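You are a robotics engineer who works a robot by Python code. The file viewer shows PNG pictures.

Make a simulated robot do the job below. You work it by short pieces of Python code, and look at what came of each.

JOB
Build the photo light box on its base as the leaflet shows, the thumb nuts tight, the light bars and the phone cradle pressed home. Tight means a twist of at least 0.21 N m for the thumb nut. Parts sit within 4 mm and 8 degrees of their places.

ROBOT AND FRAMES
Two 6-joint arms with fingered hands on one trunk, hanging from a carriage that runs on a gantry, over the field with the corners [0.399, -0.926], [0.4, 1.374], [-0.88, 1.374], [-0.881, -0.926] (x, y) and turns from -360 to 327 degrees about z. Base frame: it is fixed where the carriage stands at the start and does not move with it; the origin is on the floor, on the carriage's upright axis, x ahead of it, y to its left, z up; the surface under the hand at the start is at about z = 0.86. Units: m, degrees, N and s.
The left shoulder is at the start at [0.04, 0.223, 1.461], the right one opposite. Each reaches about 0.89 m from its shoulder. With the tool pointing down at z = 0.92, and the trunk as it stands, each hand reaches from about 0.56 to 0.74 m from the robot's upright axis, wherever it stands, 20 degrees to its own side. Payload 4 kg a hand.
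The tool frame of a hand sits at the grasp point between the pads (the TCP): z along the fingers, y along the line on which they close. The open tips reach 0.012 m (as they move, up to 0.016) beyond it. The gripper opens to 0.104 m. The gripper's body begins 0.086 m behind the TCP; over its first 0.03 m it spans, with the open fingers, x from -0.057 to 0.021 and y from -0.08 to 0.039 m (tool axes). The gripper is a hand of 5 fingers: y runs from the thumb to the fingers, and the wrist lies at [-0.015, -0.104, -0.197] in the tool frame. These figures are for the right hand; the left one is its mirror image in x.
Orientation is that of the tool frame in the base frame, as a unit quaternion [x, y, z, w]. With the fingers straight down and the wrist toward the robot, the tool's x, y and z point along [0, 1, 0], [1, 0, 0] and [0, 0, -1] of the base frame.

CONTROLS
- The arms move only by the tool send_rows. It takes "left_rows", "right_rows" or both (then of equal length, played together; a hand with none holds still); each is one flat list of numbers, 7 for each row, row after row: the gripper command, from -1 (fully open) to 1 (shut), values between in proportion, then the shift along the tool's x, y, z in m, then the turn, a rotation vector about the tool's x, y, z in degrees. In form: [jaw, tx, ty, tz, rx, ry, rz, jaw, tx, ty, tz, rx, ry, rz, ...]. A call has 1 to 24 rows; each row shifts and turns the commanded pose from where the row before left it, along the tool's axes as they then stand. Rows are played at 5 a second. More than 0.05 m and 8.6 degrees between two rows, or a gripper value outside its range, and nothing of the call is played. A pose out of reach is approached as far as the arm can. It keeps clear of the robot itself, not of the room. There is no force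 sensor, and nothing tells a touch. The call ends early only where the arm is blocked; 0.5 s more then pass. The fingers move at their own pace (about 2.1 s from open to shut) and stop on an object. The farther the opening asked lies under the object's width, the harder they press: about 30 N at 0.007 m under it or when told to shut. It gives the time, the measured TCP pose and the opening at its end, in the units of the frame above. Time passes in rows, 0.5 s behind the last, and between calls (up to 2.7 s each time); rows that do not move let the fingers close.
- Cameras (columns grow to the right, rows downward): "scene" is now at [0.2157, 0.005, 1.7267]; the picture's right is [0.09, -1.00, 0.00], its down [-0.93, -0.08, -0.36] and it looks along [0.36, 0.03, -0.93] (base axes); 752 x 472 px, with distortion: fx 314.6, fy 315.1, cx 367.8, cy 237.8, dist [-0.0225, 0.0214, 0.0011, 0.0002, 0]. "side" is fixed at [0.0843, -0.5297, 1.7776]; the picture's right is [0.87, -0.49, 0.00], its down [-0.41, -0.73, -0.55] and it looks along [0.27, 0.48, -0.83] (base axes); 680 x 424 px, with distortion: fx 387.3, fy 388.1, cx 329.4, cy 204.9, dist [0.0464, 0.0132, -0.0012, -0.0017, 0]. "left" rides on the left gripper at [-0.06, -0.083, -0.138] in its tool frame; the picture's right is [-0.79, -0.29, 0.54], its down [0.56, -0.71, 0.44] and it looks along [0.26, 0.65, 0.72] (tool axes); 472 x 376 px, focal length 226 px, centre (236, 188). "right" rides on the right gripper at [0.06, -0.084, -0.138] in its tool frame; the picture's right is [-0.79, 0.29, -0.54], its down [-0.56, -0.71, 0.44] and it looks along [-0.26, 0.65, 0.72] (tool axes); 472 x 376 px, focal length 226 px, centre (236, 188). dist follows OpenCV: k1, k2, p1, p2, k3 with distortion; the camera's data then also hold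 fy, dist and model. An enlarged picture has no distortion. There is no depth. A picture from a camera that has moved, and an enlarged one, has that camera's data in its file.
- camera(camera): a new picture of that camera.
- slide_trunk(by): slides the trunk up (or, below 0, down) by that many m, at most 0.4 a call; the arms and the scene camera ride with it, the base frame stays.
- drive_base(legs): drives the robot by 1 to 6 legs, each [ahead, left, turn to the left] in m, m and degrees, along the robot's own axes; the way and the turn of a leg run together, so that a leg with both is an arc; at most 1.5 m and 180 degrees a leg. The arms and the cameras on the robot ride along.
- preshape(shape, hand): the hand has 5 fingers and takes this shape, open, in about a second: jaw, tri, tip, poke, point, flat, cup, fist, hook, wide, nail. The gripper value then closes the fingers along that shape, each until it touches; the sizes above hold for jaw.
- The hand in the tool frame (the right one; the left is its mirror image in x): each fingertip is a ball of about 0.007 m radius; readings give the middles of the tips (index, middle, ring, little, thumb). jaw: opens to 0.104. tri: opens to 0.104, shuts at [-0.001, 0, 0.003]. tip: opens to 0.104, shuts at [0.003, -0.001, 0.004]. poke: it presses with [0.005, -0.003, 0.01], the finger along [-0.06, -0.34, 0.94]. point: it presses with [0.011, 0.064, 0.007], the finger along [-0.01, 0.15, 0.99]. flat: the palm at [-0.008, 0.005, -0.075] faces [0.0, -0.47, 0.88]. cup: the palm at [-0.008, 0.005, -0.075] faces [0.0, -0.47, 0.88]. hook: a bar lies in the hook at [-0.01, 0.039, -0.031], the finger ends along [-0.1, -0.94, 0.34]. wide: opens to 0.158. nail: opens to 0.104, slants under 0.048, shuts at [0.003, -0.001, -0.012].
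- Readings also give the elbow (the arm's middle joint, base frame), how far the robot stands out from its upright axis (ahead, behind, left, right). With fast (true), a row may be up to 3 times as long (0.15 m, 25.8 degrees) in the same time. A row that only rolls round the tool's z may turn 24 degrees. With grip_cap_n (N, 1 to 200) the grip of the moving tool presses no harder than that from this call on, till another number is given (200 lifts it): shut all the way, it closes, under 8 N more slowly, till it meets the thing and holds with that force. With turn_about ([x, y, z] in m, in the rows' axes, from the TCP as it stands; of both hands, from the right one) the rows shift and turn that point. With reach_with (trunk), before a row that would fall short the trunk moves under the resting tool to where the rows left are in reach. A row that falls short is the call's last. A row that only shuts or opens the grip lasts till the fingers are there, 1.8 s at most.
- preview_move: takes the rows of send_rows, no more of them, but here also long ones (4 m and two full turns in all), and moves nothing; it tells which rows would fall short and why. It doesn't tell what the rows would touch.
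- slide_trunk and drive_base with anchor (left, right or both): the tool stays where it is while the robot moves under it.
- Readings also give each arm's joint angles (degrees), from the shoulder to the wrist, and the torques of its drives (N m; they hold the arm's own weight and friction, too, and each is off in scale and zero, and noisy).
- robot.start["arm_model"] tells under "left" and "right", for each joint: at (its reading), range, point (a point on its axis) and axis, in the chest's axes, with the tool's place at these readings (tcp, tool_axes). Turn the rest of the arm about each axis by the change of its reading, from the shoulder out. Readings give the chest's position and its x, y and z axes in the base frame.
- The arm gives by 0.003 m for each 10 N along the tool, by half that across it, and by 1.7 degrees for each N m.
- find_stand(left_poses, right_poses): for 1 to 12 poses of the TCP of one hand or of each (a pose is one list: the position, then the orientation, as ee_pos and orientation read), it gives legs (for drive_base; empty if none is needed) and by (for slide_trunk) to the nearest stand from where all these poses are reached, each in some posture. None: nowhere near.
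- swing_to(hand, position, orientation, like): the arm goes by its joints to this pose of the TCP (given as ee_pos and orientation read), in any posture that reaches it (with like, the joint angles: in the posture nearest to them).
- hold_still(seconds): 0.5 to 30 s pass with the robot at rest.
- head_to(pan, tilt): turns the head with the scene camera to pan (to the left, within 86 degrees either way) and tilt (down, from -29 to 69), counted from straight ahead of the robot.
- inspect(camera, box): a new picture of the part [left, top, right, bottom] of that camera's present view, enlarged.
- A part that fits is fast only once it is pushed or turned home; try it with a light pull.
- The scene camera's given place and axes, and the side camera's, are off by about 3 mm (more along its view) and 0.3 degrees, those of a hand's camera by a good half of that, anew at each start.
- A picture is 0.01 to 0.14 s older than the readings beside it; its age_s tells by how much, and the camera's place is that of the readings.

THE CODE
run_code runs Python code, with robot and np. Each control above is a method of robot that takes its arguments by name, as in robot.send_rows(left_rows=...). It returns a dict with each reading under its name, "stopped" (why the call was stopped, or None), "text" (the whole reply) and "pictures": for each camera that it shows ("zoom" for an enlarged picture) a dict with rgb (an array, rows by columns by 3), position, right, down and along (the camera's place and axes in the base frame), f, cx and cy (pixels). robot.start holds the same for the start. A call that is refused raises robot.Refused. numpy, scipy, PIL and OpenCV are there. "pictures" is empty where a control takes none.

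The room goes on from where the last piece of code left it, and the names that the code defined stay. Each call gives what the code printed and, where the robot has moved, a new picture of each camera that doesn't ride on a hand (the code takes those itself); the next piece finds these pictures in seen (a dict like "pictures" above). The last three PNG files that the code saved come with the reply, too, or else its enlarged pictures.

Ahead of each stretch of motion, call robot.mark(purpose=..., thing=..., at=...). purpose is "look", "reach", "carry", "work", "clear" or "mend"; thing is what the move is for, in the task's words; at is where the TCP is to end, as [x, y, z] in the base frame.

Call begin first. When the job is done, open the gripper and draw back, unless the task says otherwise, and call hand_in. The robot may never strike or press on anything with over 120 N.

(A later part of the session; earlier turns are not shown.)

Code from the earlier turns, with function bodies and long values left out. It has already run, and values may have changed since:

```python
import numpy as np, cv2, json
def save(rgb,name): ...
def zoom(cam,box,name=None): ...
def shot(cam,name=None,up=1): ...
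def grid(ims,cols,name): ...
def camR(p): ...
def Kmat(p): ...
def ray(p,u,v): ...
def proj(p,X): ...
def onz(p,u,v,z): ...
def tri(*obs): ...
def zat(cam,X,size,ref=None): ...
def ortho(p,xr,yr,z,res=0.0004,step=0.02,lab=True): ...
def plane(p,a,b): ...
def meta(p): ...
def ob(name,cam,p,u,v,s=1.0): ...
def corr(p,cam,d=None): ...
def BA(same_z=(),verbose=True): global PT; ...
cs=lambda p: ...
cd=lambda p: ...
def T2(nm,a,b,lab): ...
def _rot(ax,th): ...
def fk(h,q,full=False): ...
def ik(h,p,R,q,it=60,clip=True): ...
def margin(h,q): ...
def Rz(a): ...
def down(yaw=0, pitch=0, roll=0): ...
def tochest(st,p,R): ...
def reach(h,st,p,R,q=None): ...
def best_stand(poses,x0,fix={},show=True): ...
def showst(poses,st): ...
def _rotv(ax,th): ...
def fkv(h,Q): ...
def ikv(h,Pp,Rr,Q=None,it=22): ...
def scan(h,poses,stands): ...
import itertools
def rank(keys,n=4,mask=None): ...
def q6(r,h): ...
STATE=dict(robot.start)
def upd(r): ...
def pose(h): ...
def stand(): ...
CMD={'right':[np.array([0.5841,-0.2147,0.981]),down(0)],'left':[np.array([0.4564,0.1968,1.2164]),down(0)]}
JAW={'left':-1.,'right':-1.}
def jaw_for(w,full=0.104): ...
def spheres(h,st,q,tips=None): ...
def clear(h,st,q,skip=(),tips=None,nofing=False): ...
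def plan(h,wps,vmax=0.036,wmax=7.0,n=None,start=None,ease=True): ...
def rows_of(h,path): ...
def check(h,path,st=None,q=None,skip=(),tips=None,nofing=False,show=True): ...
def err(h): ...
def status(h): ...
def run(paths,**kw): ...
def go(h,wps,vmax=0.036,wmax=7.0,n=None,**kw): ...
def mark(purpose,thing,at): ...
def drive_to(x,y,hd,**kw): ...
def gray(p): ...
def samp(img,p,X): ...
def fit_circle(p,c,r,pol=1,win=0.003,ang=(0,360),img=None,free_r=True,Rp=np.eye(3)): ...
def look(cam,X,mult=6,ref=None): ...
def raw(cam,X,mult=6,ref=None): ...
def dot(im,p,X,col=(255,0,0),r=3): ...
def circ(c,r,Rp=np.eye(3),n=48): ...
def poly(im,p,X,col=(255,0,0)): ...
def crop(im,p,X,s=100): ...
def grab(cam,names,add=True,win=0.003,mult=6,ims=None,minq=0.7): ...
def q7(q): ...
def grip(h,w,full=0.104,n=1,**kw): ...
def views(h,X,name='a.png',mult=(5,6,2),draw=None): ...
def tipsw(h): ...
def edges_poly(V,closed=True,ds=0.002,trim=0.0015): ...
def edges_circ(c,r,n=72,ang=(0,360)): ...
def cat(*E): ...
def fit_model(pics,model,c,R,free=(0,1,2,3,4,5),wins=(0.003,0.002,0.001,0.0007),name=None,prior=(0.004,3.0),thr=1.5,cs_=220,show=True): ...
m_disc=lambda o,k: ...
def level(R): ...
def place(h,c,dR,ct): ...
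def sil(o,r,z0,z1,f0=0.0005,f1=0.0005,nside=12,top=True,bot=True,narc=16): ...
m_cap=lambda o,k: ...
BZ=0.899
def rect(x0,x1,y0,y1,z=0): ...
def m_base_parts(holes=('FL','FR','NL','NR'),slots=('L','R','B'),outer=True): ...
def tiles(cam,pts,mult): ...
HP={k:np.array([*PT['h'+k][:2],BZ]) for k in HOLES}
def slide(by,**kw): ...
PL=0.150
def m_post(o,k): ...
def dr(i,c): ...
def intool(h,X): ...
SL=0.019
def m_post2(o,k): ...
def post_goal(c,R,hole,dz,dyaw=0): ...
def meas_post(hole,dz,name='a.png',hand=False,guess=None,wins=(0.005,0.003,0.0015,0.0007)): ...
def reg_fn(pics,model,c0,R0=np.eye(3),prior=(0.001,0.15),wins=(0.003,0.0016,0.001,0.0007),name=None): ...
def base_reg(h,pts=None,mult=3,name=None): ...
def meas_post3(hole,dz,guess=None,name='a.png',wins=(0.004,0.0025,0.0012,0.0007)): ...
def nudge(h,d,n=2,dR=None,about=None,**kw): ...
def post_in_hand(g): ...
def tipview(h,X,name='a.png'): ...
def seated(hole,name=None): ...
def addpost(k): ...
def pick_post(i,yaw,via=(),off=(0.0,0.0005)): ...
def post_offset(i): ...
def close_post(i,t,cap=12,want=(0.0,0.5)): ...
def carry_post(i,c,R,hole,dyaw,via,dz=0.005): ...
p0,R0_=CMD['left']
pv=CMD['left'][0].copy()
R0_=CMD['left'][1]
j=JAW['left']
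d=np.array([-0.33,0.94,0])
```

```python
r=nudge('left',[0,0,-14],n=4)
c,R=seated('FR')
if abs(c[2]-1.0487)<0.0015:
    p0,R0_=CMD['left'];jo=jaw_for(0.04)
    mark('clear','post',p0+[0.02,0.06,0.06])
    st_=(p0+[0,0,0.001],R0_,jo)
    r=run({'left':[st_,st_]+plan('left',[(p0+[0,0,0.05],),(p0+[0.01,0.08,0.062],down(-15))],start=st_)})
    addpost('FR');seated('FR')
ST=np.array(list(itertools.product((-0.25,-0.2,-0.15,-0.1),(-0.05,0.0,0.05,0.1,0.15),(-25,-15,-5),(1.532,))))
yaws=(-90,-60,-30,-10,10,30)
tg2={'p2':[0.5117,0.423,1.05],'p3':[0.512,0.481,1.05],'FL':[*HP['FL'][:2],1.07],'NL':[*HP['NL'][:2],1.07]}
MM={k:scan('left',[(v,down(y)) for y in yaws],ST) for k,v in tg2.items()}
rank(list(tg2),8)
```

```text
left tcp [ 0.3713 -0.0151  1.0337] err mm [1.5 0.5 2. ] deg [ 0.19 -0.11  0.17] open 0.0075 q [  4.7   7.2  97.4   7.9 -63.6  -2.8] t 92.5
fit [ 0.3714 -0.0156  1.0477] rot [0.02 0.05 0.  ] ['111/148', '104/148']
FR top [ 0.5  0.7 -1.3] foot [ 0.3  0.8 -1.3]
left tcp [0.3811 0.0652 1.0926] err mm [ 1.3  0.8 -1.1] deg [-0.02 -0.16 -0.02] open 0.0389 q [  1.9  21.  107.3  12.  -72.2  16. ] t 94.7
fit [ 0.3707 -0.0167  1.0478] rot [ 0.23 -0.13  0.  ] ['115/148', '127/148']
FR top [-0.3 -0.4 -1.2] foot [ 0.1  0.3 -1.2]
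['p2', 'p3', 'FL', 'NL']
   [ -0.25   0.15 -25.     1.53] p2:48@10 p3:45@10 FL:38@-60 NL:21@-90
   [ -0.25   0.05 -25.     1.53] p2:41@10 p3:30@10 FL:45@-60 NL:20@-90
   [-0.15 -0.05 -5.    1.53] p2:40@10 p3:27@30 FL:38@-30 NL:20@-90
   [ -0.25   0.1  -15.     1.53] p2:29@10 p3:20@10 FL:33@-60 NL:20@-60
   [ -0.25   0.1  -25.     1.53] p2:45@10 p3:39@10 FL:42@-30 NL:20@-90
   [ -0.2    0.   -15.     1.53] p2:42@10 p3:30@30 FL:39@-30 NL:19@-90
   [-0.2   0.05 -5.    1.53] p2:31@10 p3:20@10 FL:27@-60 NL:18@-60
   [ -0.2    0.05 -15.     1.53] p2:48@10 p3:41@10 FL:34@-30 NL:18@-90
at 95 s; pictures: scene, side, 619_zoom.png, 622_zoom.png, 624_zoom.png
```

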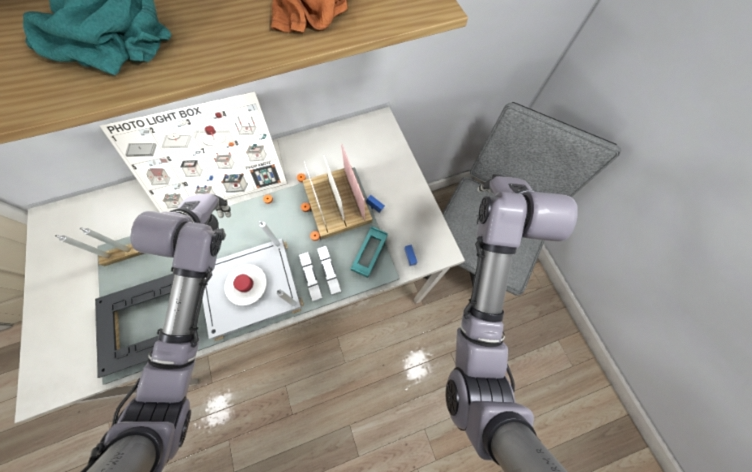

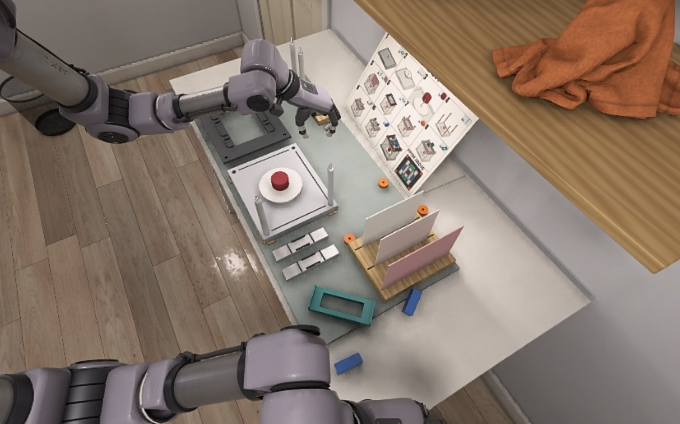

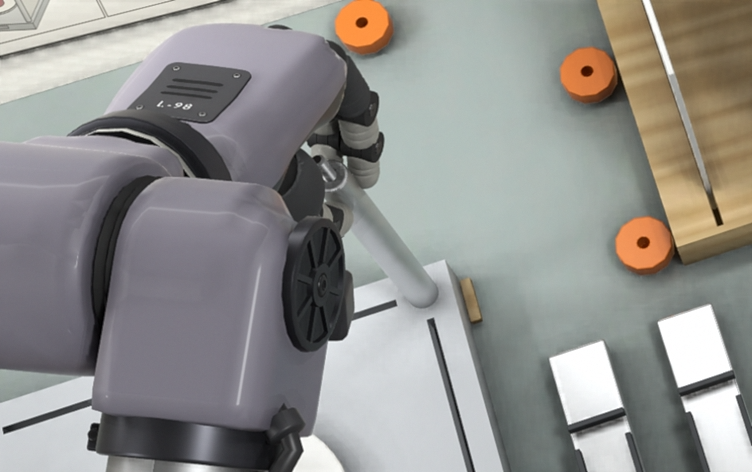

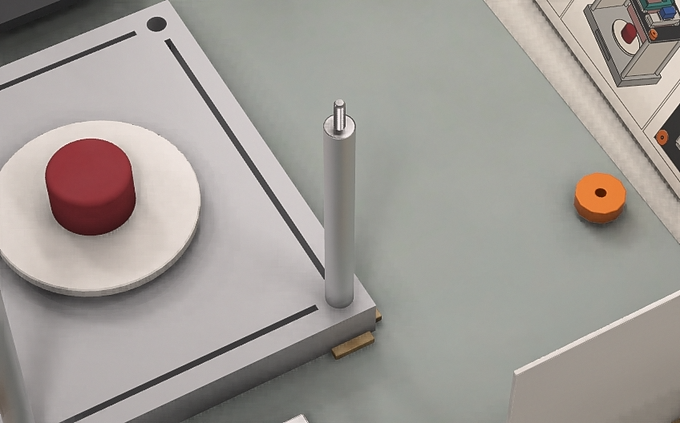

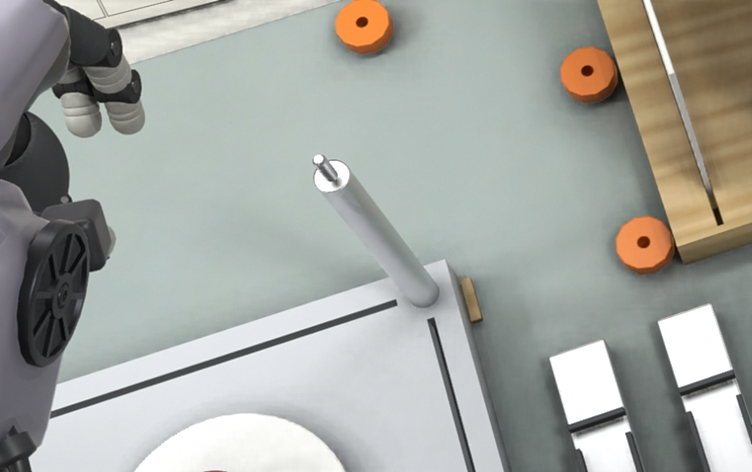

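```python
mark('reach','post',[0.5117,0.423,1.031])
r=drive_to(-0.255,0.10,-24.6)
yaws=np.arange(-90,46,15)
for k,v in tg2.items():print(k,scan('left',[(v,down(y)) for y in yaws],[stand()])[:,0].round())
CMD['left'][0][2]=1.0937
pa=pick_post(2,10,[],off=(0.0,0.0005))
r=run({'left':pa})
t=post_offset(2)
```

```text
stand [ -0.2528   0.1006 -24.7199   1.5319] [-0.2519, 0.0992, -24.7]
right tcp [ 0.1481 -0.3429  1.1544] err mm [-1.1  0.  -0.6] deg [0.   0.   0.05] open 0.1038 q [ 17.1  -6.8 105.2  -6.4 -85.2  -1.8] t 96.3
left tcp [0.357  0.2471 1.0929] err mm [ 1.4  0.6 -0.8] deg [ 0.14 -0.18 -0.09] open 0.0389 q [  1.9  20.9 107.3  11.9 -72.2  15.9] t 96.3
p2 [-63. -50. -32. -11.  30.  41.  44.  44.  40.  33.]
p3 [-80. -68. -52. -33.  -8.  29.  37.  38.  35.  29.]
FL [26. 35. 41. 45. 42. 37. 32. 28. 24. 22.]
NL [21. 17. 15. 14. 14. 15. 14.  8.  5.  4.]
left 12 rows; joint margin (38.1, 0, array([  2.,  23., 106.,  13., -72.,  17.])) clear (0.023, 'p3', 'f3', 11) max step 7.3 end [ 26.  30.  52.  14. -48.  22.]
left tcp [0.5103 0.4232 1.0297] err mm [-0.9  0.3 -1.3] deg [ 0.25 -0.06 -0.18] open 0.0389 q [ 26.5  30.4  51.7  13.7 -47.4  22.1] t 99.6
fit [0.5113 0.4221 1.0439] rot [0. 0. 0.] ['111/148', '108/148']
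in tool [ -1.1696   0.8424 -14.1994]
at 100 s; pictures: scene, side, a.png
```

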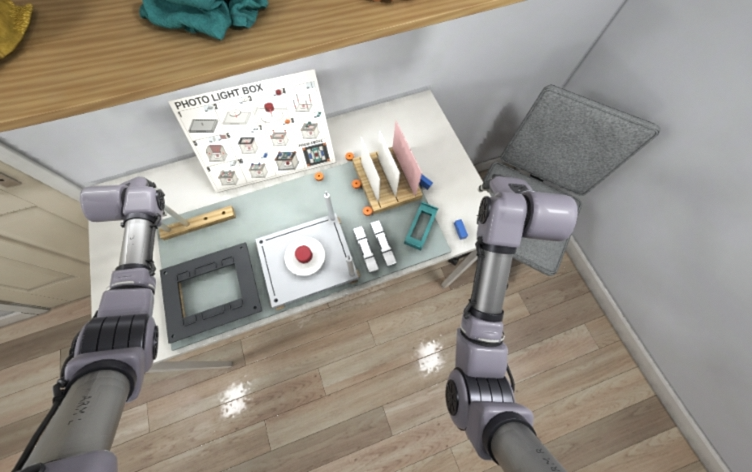

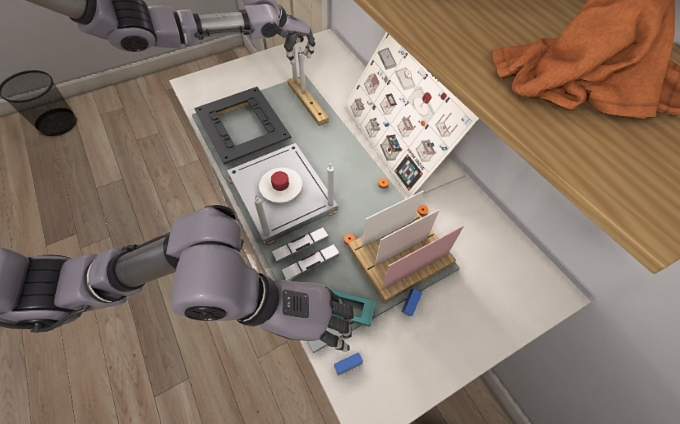

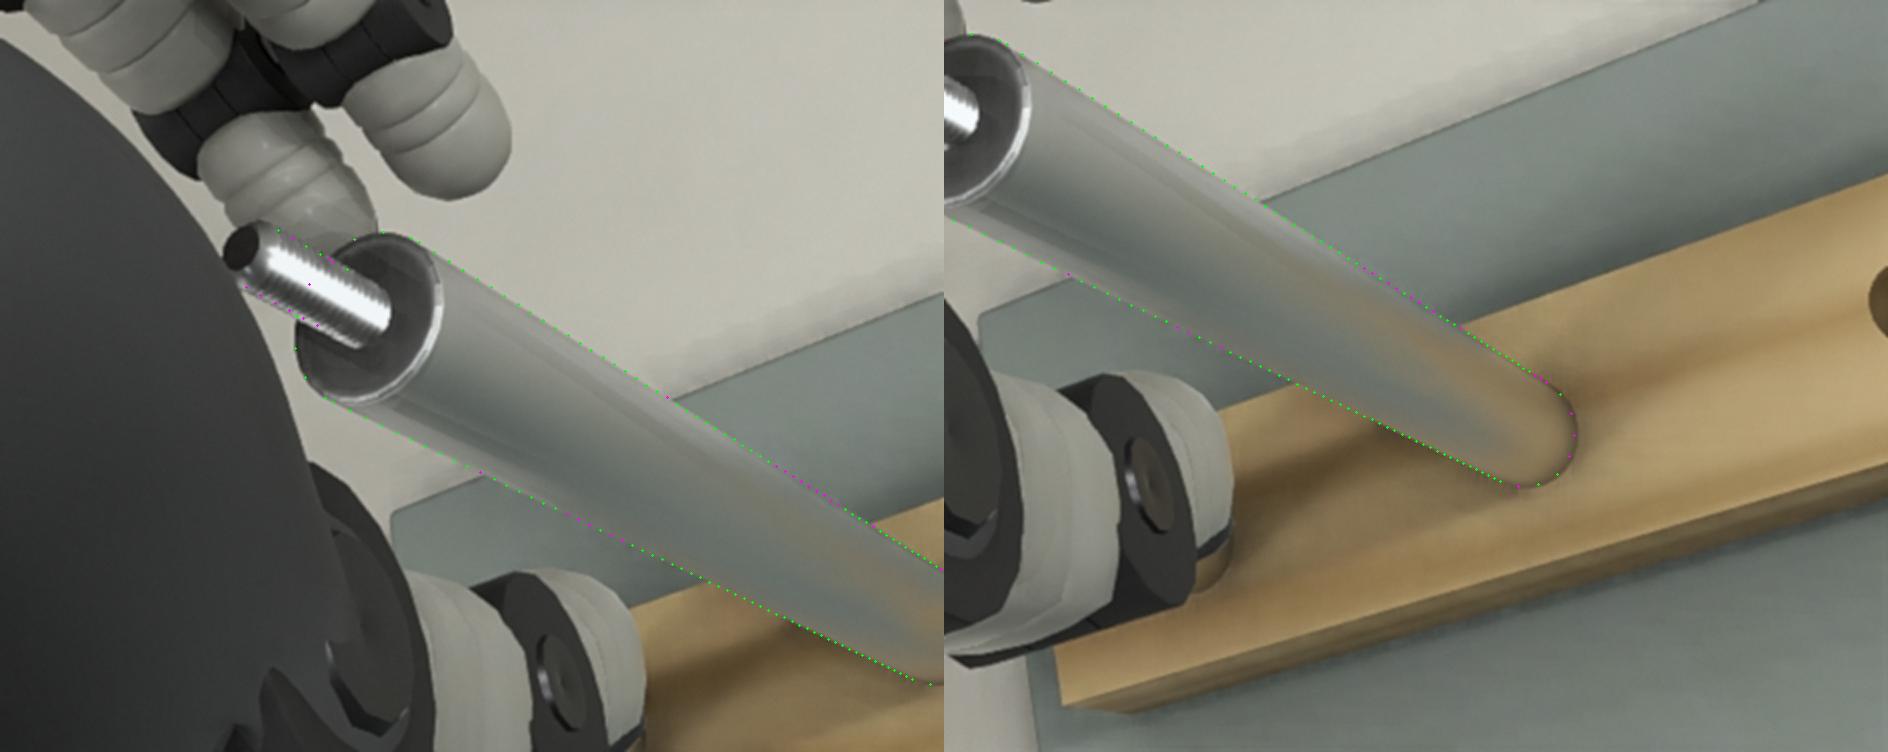

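```python
c,R=close_post(2,t,cap=14)
ft=np.array(STATE['left_fingertips'])
if abs(ft[0,1]-ft[1,1])<0.005:
    pa=carry_post(2,c,R,'NL',-40,[([0.36,0.33,1.082],0.5)])
    r=run({'left':pa});print(STATE['left_fingertips'])
    c,R=meas_post3('NL',0.005,wins=(0.005,0.003,0.0015,0.0007))
```

```text
left tcp [0.5128 0.4222 1.0308] err mm [ 1.   0.4 -0.2] deg [ 0.25 -0.06 -0.18] open 0.0087 q [ 26.6  30.2  51.7  13.5 -47.5  22.2] t 102.1
[[-0.0068, 0.0111, 0.0037], [0.0096, 0.011, 0.0025], [0.0268, -0.0063, -0.0596], [0.0421, -0.0106, -0.066], [0.0003, -0.0121, 0.0032]]
fit [0.512  0.4241 1.0442] rot [-0.42  0.36  0.  ] ['128/148', '102/148']
[ 0.2819  1.1026 -0.1347]
left 20 rows; joint margin (13.5, 17, array([-23.,   7., 131.,   7., -70.,  -1.])) clear (0.028, 'p3', 'f1', 0) max step 9.3 end [-23.   7. 129.   7. -68.  -1.]
left tcp [0.1791 0.2128 1.0579] err mm [-0.6  0.8 -1.8] deg [-0.14 -0.21  0.16] open 0.0084 q [-23.2   7.  128.4   7.2 -67.7  -0.7] t 106.6
[[-0.006, 0.0098, 0.0041], [0.0102, 0.0104, 0.0035], [0.0269, -0.0037, -0.0651], [0.0431, -0.0072, -0.0716], [0.0003, -0.0121, 0.0032]]
  camera off by [-0.3  0.5 -2. ] [-0.04  0.03  0.01]
fit [0.1811 0.213  1.0729] rot [1.14 1.05 0.  ] ['133/171', '115/171']
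fixed cams: tip-hole [-3.35  2.78  4.91]
fit [0.1813 0.2134 1.0727] rot [ 0.92  1.19 -0.  ] ['132/171', '115/171', '99/171', '125/171']
all cams: tip-hole [-3.53  2.49  4.77]
at 107 s; pictures: scene, side, a.png
```

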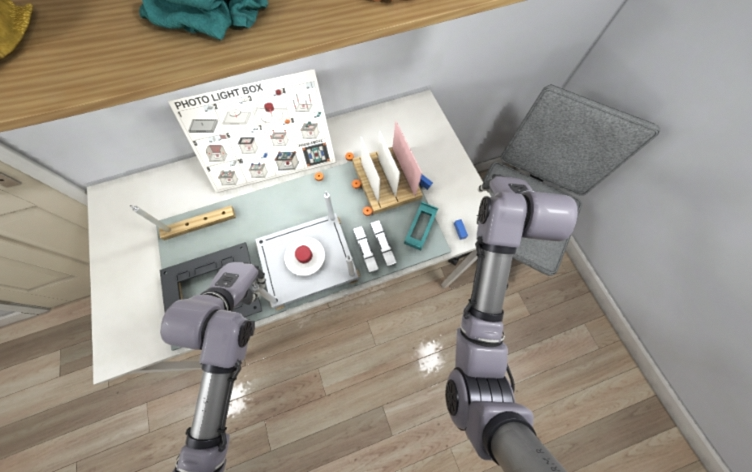

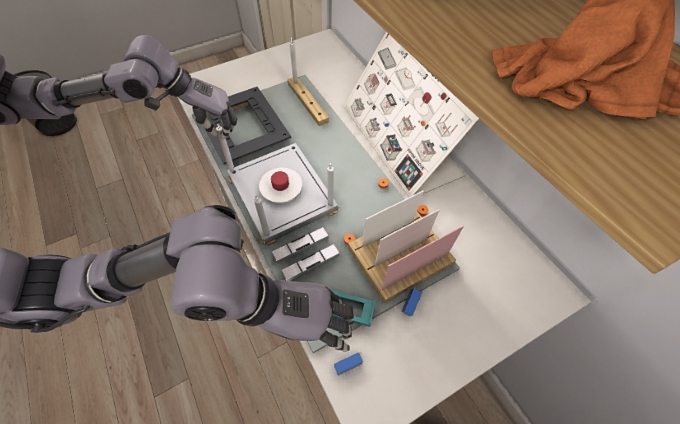

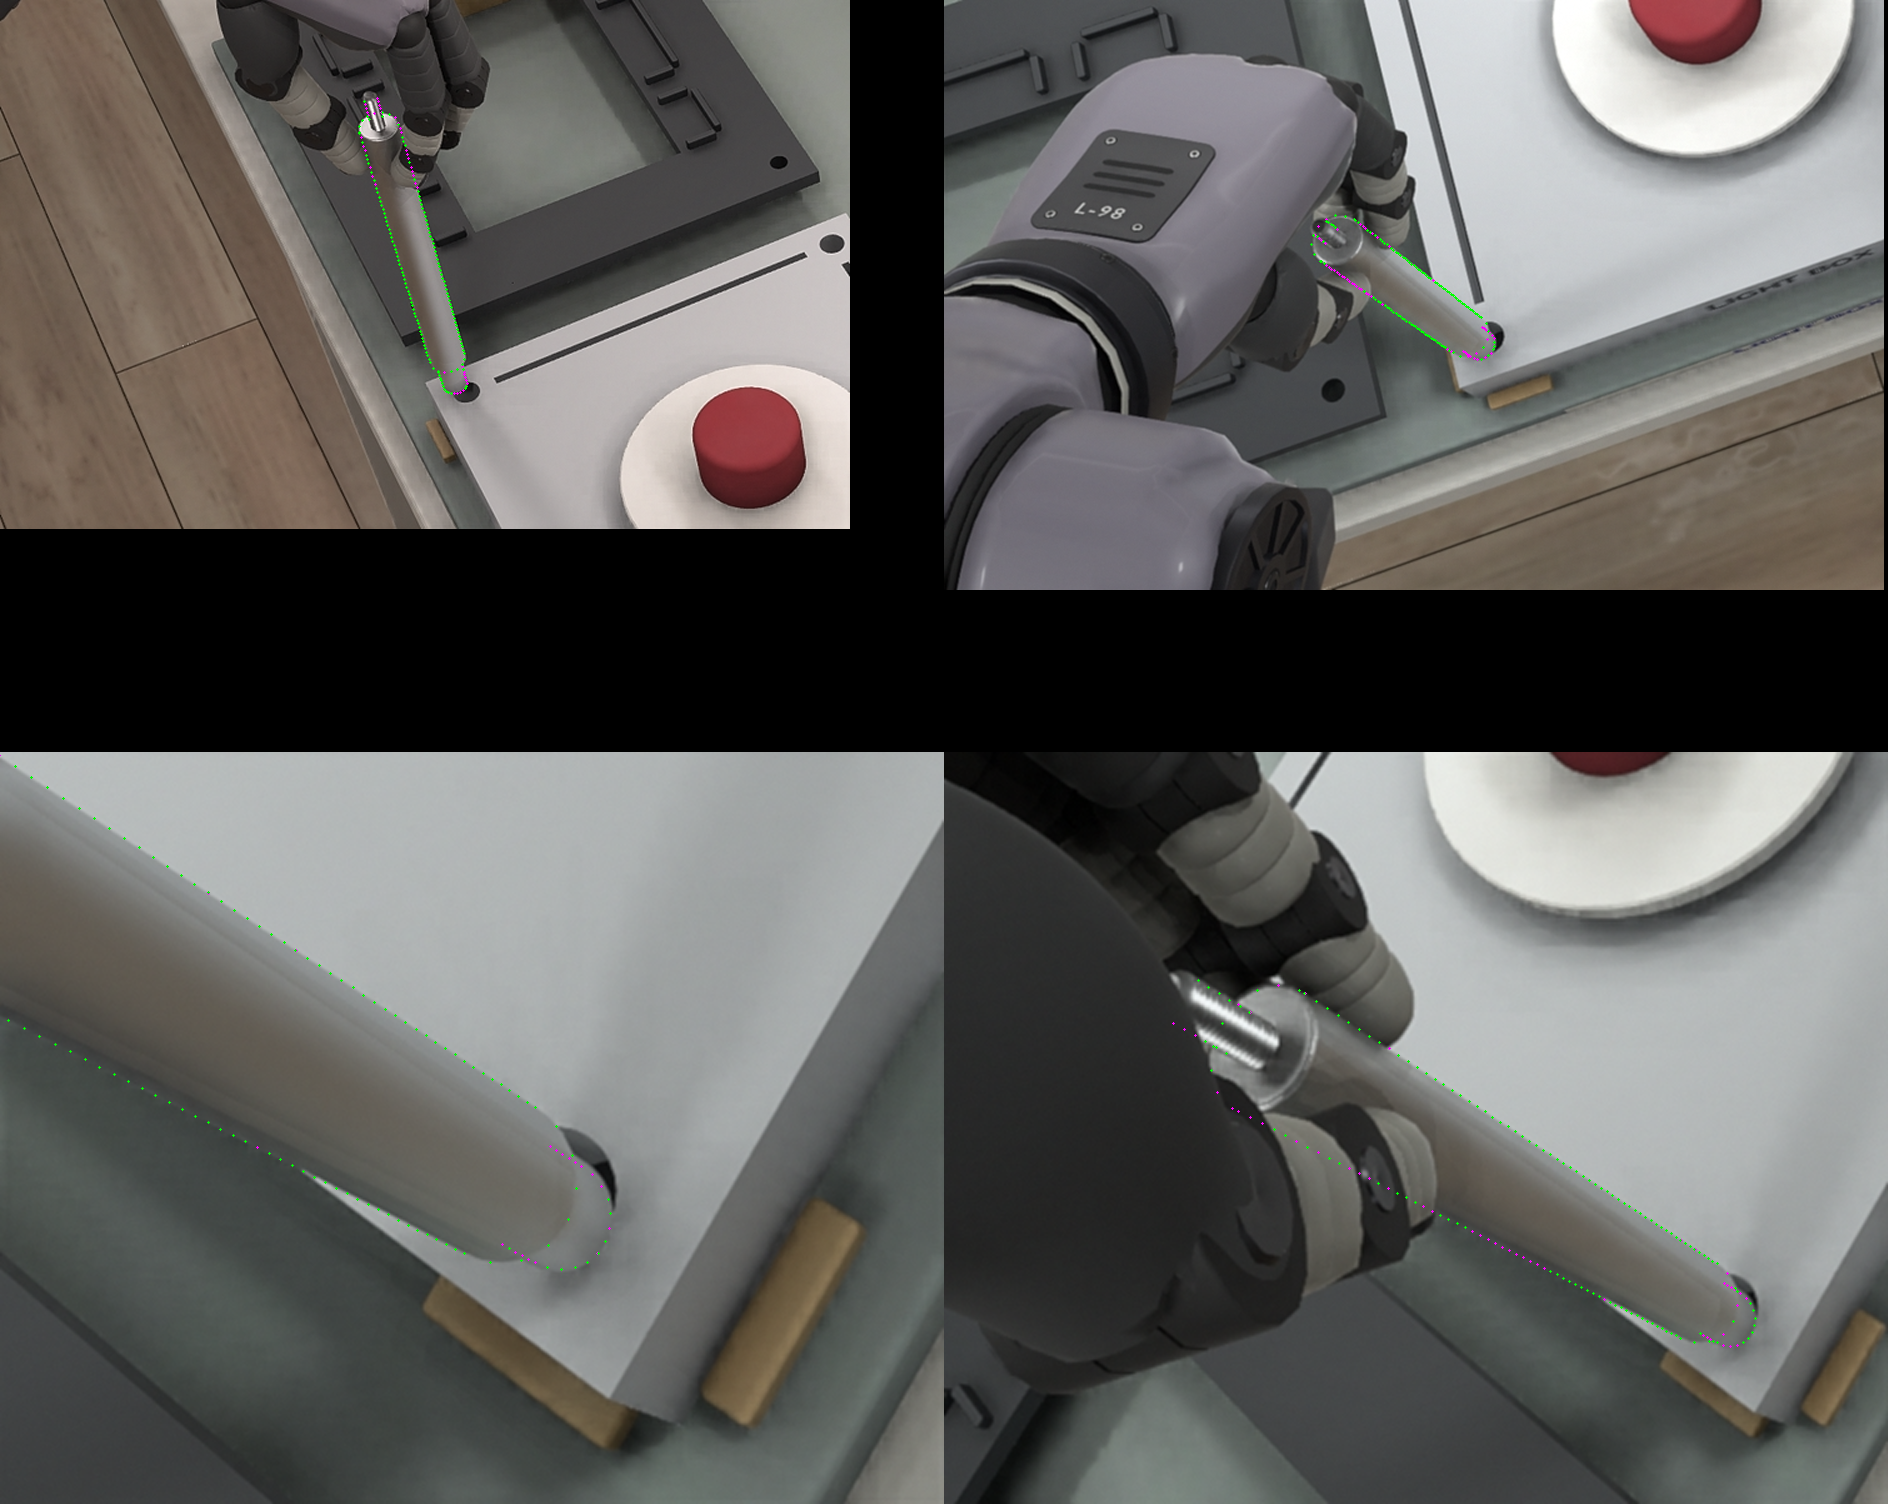

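```python
m_side=lambda o,k:sil(o,0.008,-PL+0.003,-0.025,0.0005,0.0008,nside=60,top=False,bot=False)
def foot(hole,g=None):
    Xs=HP[hole]+[0,0,PL+SL] if g is None else g[0];Rg=np.eye(3) if g is None else g[1]
    mid=Xs-[0,0,0.085]
    c,R=fit_model([look('side',mid,6),look('scene',mid,6)],m_side,Xs,Rg,free=(0,1,3,4),prior=(0.005,3),wins=(0.004,0.0025,0.0012,0.0007))
    a=R[:,2];f=c-a*(c[2]-BZ)/a[2];print('axis at the surface - hole',((f-HP[hole])*1000).round(2),'top - hole',((c-HP[hole])*1000).round(1)[:2]);return f-HP[hole],c-HP[hole]
w=post_goal(c,R,'NL',0.0015)
pa=plan('left',[w],n=3);pa+=[(w[0]-[0,0,z],w[1],JAW['left']) for z in(0.0015,0.003)]
r=run({'left':pa})
f,tp=foot('NL');tipview('left',HP['NL']+[0,0,0.003])
```

```text
left tcp [0.1814 0.2142 1.0541] err mm [1.4 2.2 0.6] deg [ 0.42 -0.02  0.16] open 0.0085 q [-24.    7.  127.5   7.  -65.   -0.9] t 108.0
fit [0.1814 0.2136 1.068 ] rot [ 1.24  0.1  -0.  ] ['115/120', '102/120']
axis at the surface - hole [-0.29  3.61  0.  ] top - hole [-0. -0.]
at 108 s; pictures: scene, side, a.png
```

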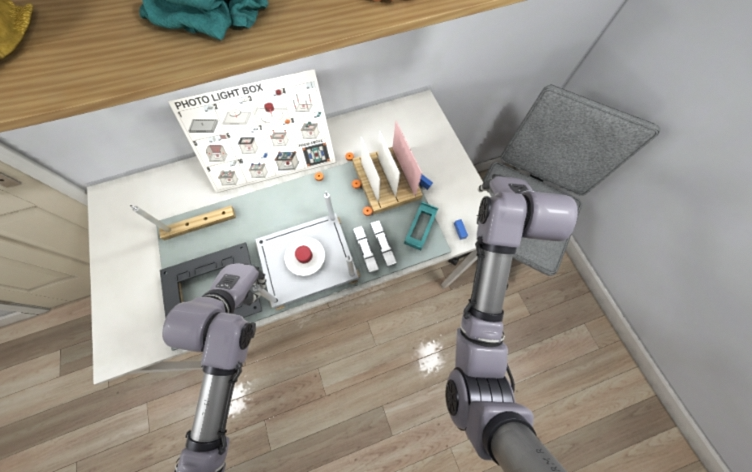

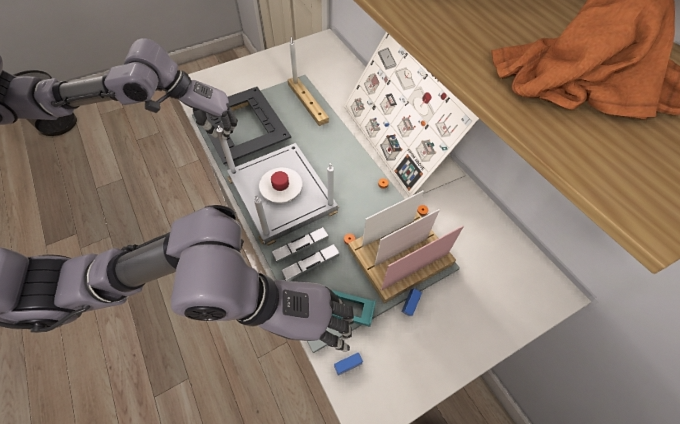

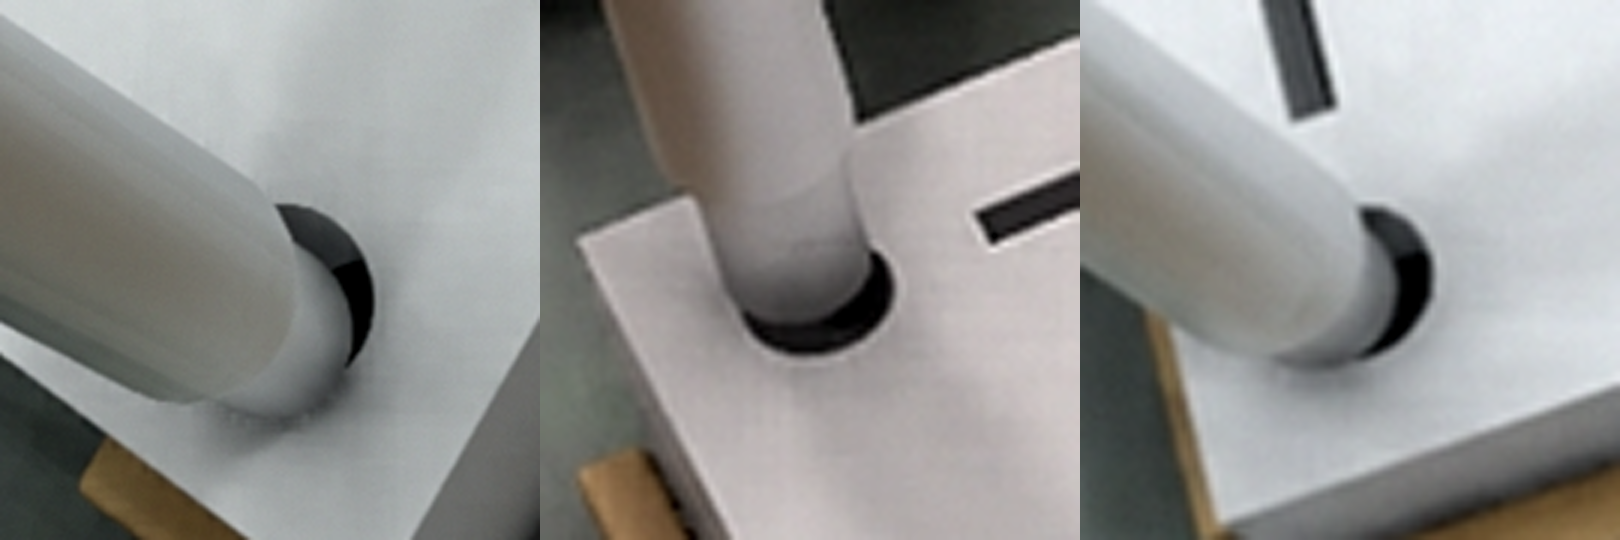

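```python
def lean(f,L_=14,dz=0.0):
    global pv,dl
    pv=CMD['left'][0].copy();dl=-np.r_[f[:2]-[0.0001,0.0003],0];dl/=np.linalg.norm(dl)
    return run({'left':[(pv+dl*L_*s/1000+[0,0,dz*s/1000],CMD['left'][1],JAW['left']) for s in(0.25,0.55,0.82,1)]})
lean(f)
tipview('left',HP['NL']+[0,0,0.003])
```

```text
left tcp [0.181  0.1981 1.0529] err mm [-0.6 -0.  -0.6] deg [-0.13 -0.2   0.26] open 0.0085 q [-22.5   3.1 126.7   5.4 -65.6  -3.3] t 109.2
at 109 s; pictures: scene, side, a.png
```

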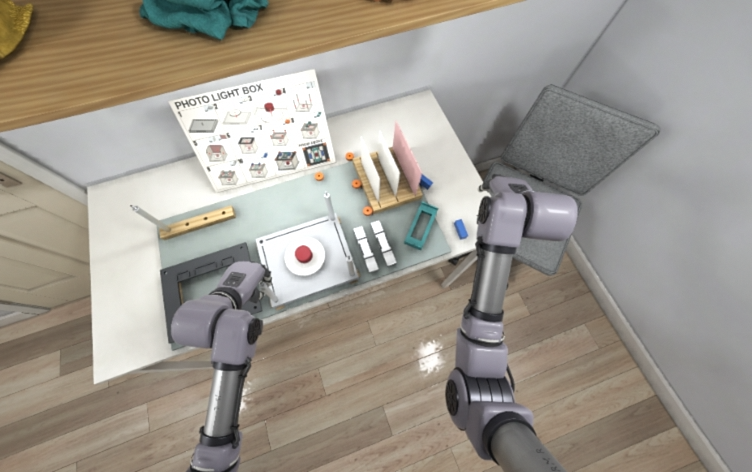

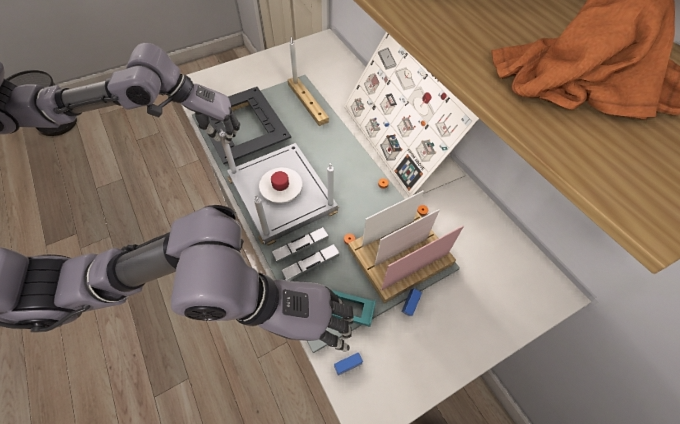

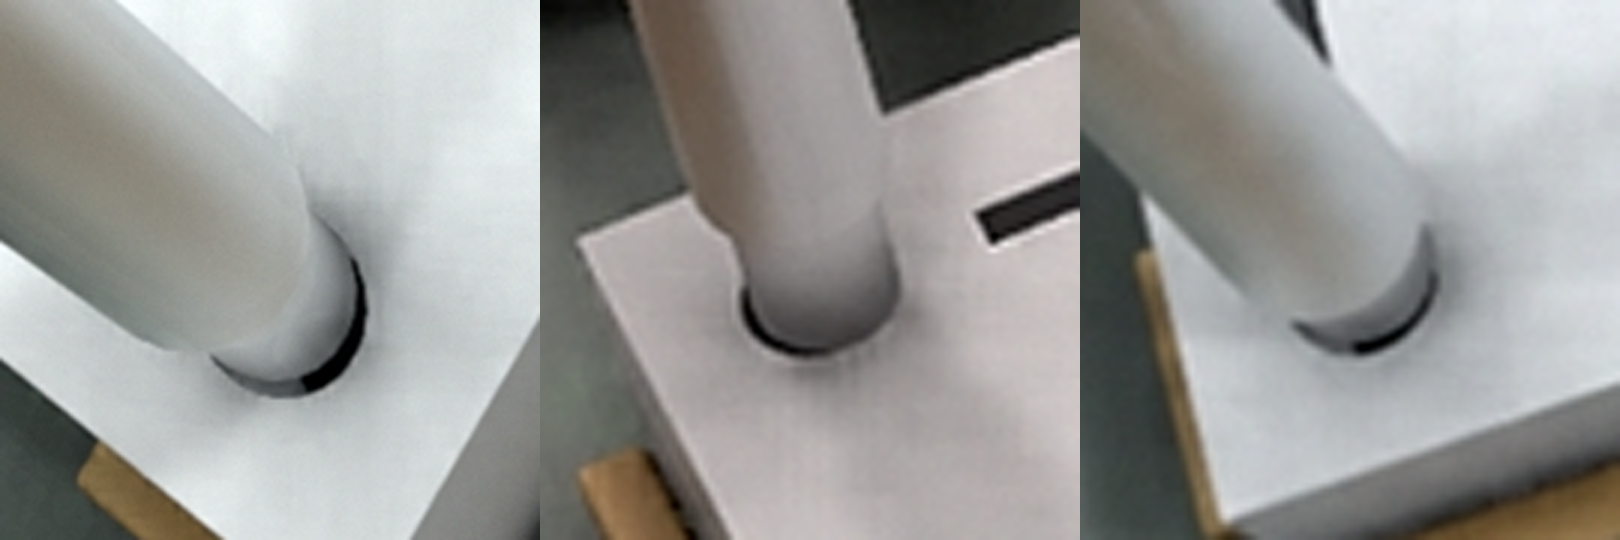

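```python
def straighten(L_=14,top=np.zeros(3)):
    R0_=CMD['left'][1];j=JAW['left'];t=np.r_[top[:2],0]
    return run({'left':[(pv+dl*L_*s/1000-t*(1-s)+[0,0,z/1000],R0_,j) for s,z in((0.93,-1.5),(0.65,-2.5),(0.3,-3.5),(0,-4.5),(-0.05,-6.5))]})
r=straighten()
tipview('left',HP['NL']+[0,0,0.003])
```

```text
left tcp [0.1798 0.2131 1.0461] err mm [-0.1  0.4 -0.9] deg [-0.39 -0.22  0.25] open 0.0086 q [-24.7   7.1 126.4   7.4 -62.7  -0.8] t 110.6
at 111 s; pictures: scene, side, a.png
```

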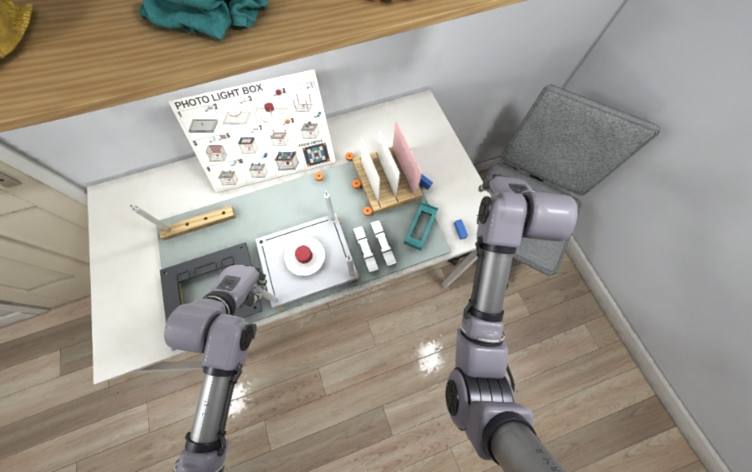

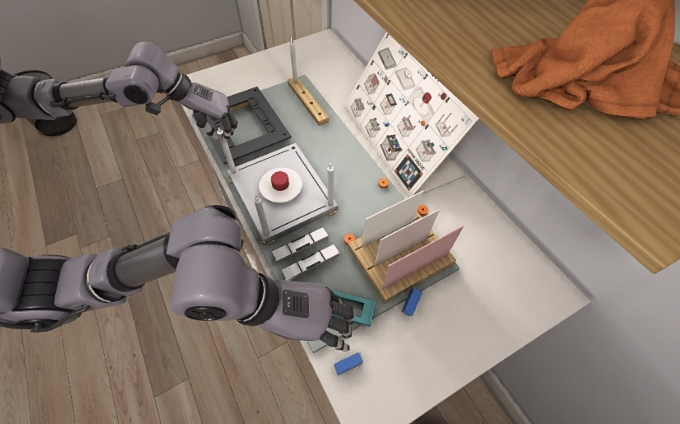

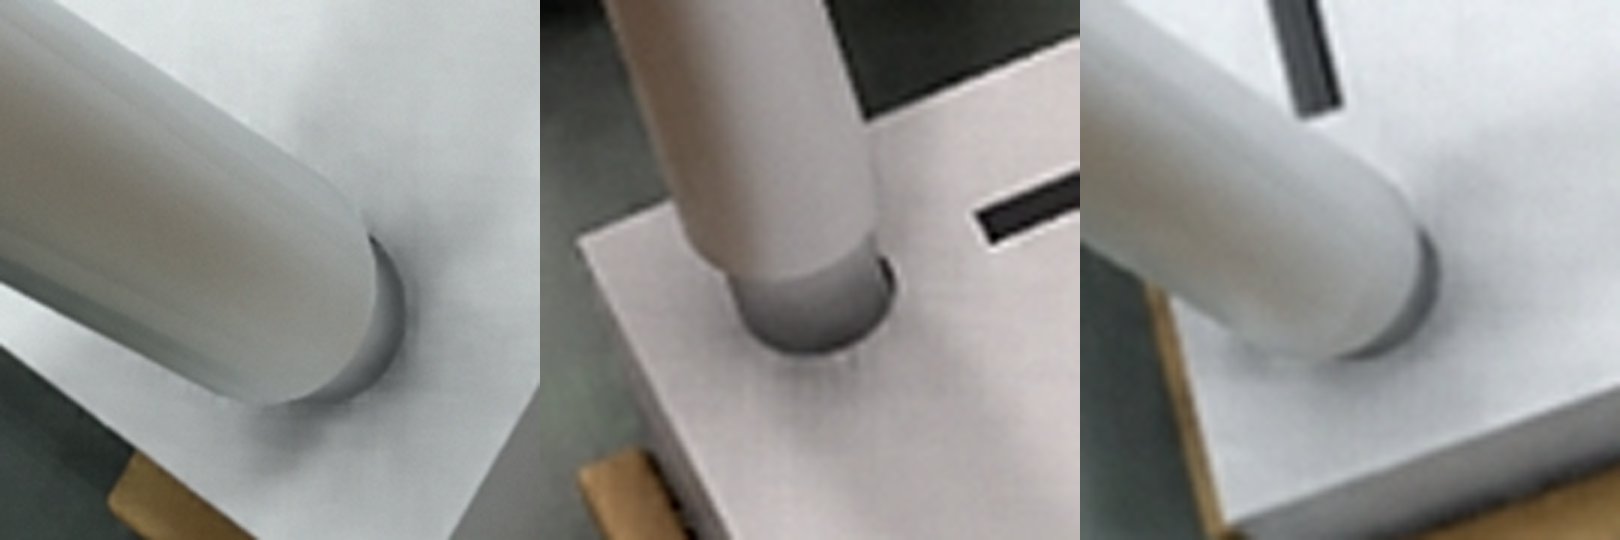

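```python
r=nudge('left',[0,0,-14],n=4)
c,R=seated('NL')
if abs(c[2]-1.0483)<0.0015:
    p0,R0_=CMD['left'];jo=jaw_for(0.04);p1=p0+[0,0,0.001]
    mark('clear','post',p0+[0,0,0.05])
    r=run({'left':[(p1,R0_,jo)]*2});addpost('NL')
    pa=pick_post(3,10,[(p1+[0,0,0.05],),([0.40,0.39,1.095],down(-5))],off=(0.0,0.0005))
    r=run({'left':pa});seated('NL')
    t=post_offset(3)
```

```text
left tcp [0.182  0.2121 1.0338] err mm [ 2.1 -0.6  0.8] deg [-0.37 -0.48  0.26] open 0.0091 q [-24.6   6.7 124.2   7.4 -60.4  -1.4] t 111.7
fit [0.1816 0.2139 1.0485] rot [ 0.1   0.08 -0.  ] ['113/148', '102/148']
NL top [ 0.2  0.3 -0.5] foot [-0.   0.5 -0.5]
left tcp [0.1822 0.212  1.0326] err mm [ 2.3 -0.7 -1.4] deg [-0.13 -0.21  0.16] open 0.0393 q [-24.6   6.7 124.    7.4 -60.5  -1.5] t 113.5
left 19 rows; joint margin (11.3, 3, array([-23.,   8., 133.,   6., -71.,   3.])) clear (0.01, 'postNL', 'f0', 0) max step 11.8 end [ 28.  35.  45.  22. -44.  15.]
left tcp [0.5132 0.482  1.0314] err mm [1.8 0.8 0.4] deg [-0.09  0.07 -0.02] open 0.0394 q [ 28.6  35.4  44.4  22.8 -43.6  13.8] t 117.7
fit [0.1812 0.2141 1.0483] rot [ 0.07 -0.04  0.  ] ['136/148', '130/148']
NL top [-0.1  0.4 -0.7] foot [-0.   0.6 -0.7]
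fit [0.5114 0.481  1.0444] rot [0. 0. 0.] ['117/148', '103/148']
in tool [ -0.6415  -1.9984 -12.9677]
at 118 s; pictures: scene, side, a.png
```

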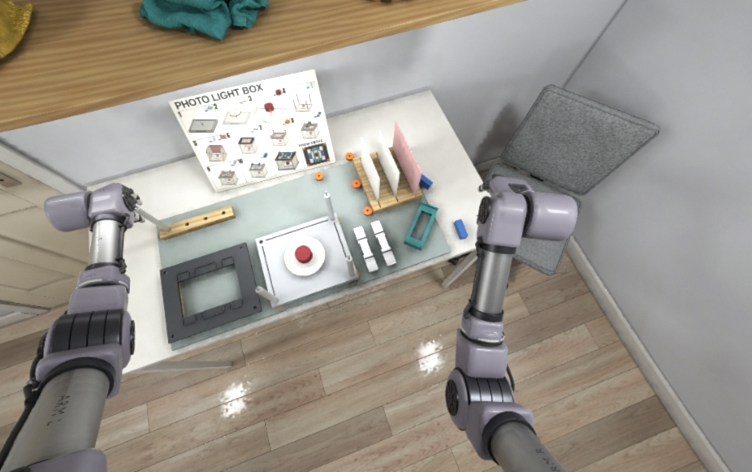

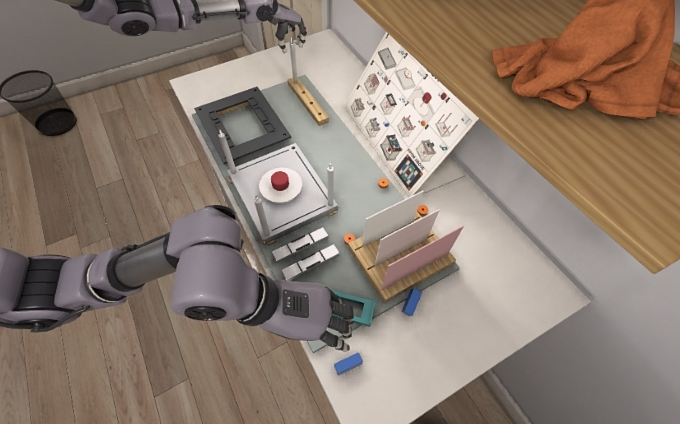

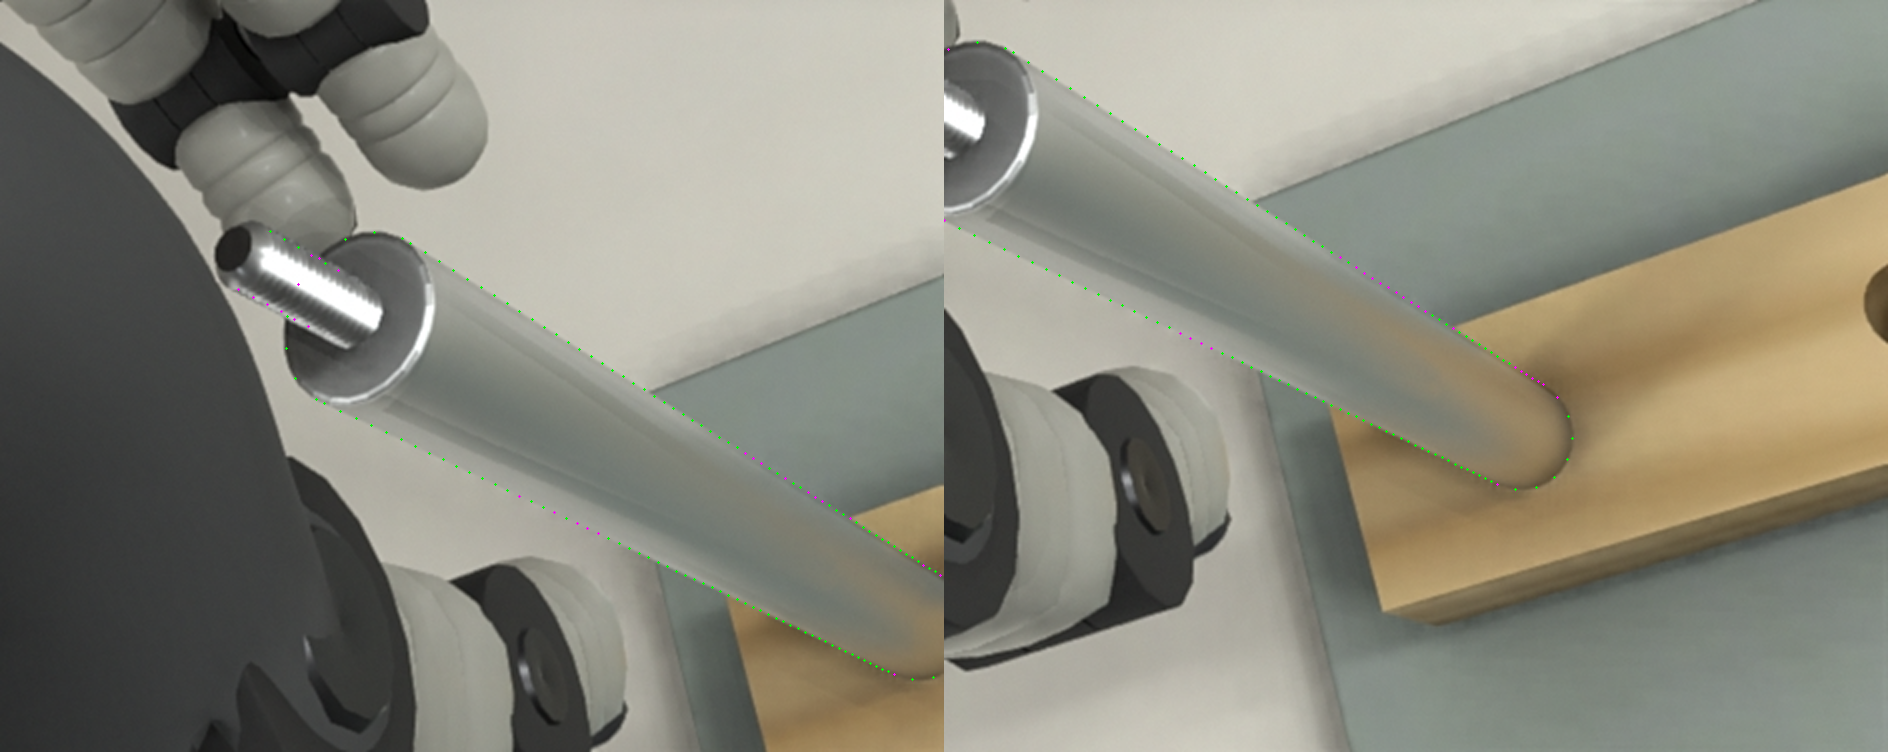

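```python
c,R=close_post(3,t,cap=14)
ft=np.array(STATE['left_fingertips'])
if abs(ft[0,1]-ft[1,1])<0.005:
    pa=carry_post(3,c,R,'FL',-35,[([0.44,0.35,1.082],0.5)])
    r=run({'left':pa});print(STATE['left_fingertips'])
    c,R=meas_post3('FL',0.005,wins=(0.005,0.003,0.0015,0.0007),name=None)
    tip=c+R@[0,0,-PL-SL]
    if np.linalg.norm((tip-HP['FL'])[:2])<0.008 and abs(tip[2]-BZ-0.005)<0.0025:
        w=post_goal(c,R,'FL',0.0015)
        pa=plan('left',[w],n=3);pa+=[(w[0]-[0,0,z],w[1],JAW['left']) for z in(0.0015,0.003)]
        r=run({'left':pa})
        f,tp=foot('FL')
    tipview('left',HP['FL']+[0,0,0.003])
```

```text
left tcp [0.5101 0.482  1.0314] err mm [1.1 1.9 0.4] deg [ 0.    0.   -0.02] open 0.0114 q [ 27.4  35.5  46.1  22.5 -44.1  14.9] t 120.3
[[-0.006, 0.0111, 0.0046], [0.01, 0.0098, 0.0024], [0.0261, -0.0072, -0.0606], [0.0421, -0.0097, -0.0663], [0.0001, -0.0126, 0.0022]]
fit [0.5092 0.4821 1.0442] rot [-0.48 -0.66  0.  ] ['117/148', '118/148']
[-2.6496  0.8371  0.396 ]
left 17 rows; joint margin (39.1, 16, array([  6.,  16.,  99.,  15., -68.,   2.])) clear (0.051, 'shelf', 'wmotor', 5) max step 7.6 end [  6.  16.  99.  15. -68.   2.]
left tcp [0.3707 0.212  1.0597] err mm [ 1.   0.1 -0.5] deg [ 0.12 -0.19 -0.16] open 0.0079 q [  6.4  16.   98.3  15.  -67.3   2. ] t 124.1
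[[-0.006, 0.0111, 0.0046], [0.0105, 0.0091, 0.0047], [0.027, -0.0034, -0.0662], [0.0427, -0.0063, -0.0715], [-0.0001, -0.0124, 0.0018]]
  camera off by [-0.3 -0.9 -2.3] [ 0.12 -0.31  0.02]
fit [0.3715 0.2123 1.0712] rot [-0.16  1.93  0.  ] ['103/171', '132/171']
fixed cams: tip-hole [-5.18 -1.5   3.32]
fit [0.3714 0.2121 1.0722] rot [-0.26  1.98  0.  ] ['112/171', '114/171', '95/171', '141/171']
all cams: tip-hole [-5.45 -2.02  4.32]
left tcp [0.3705 0.2153 1.0534] err mm [ 0.8  2.1 -1. ] deg [-0.04 -0.06 -0.16] open 0.0079 q [  5.1  15.8  98.3  13.9 -64.3   1.8] t 125.5
fit [0.3707 0.2148 1.068 ] rot [-0.07  0.2   0.  ] ['91/120', '110/120']
axis at the surface - hole [-0.86  1.23  0.  ] top - hole [-0.3  1.4]
at 125 s; pictures: scene, side, a.png
```

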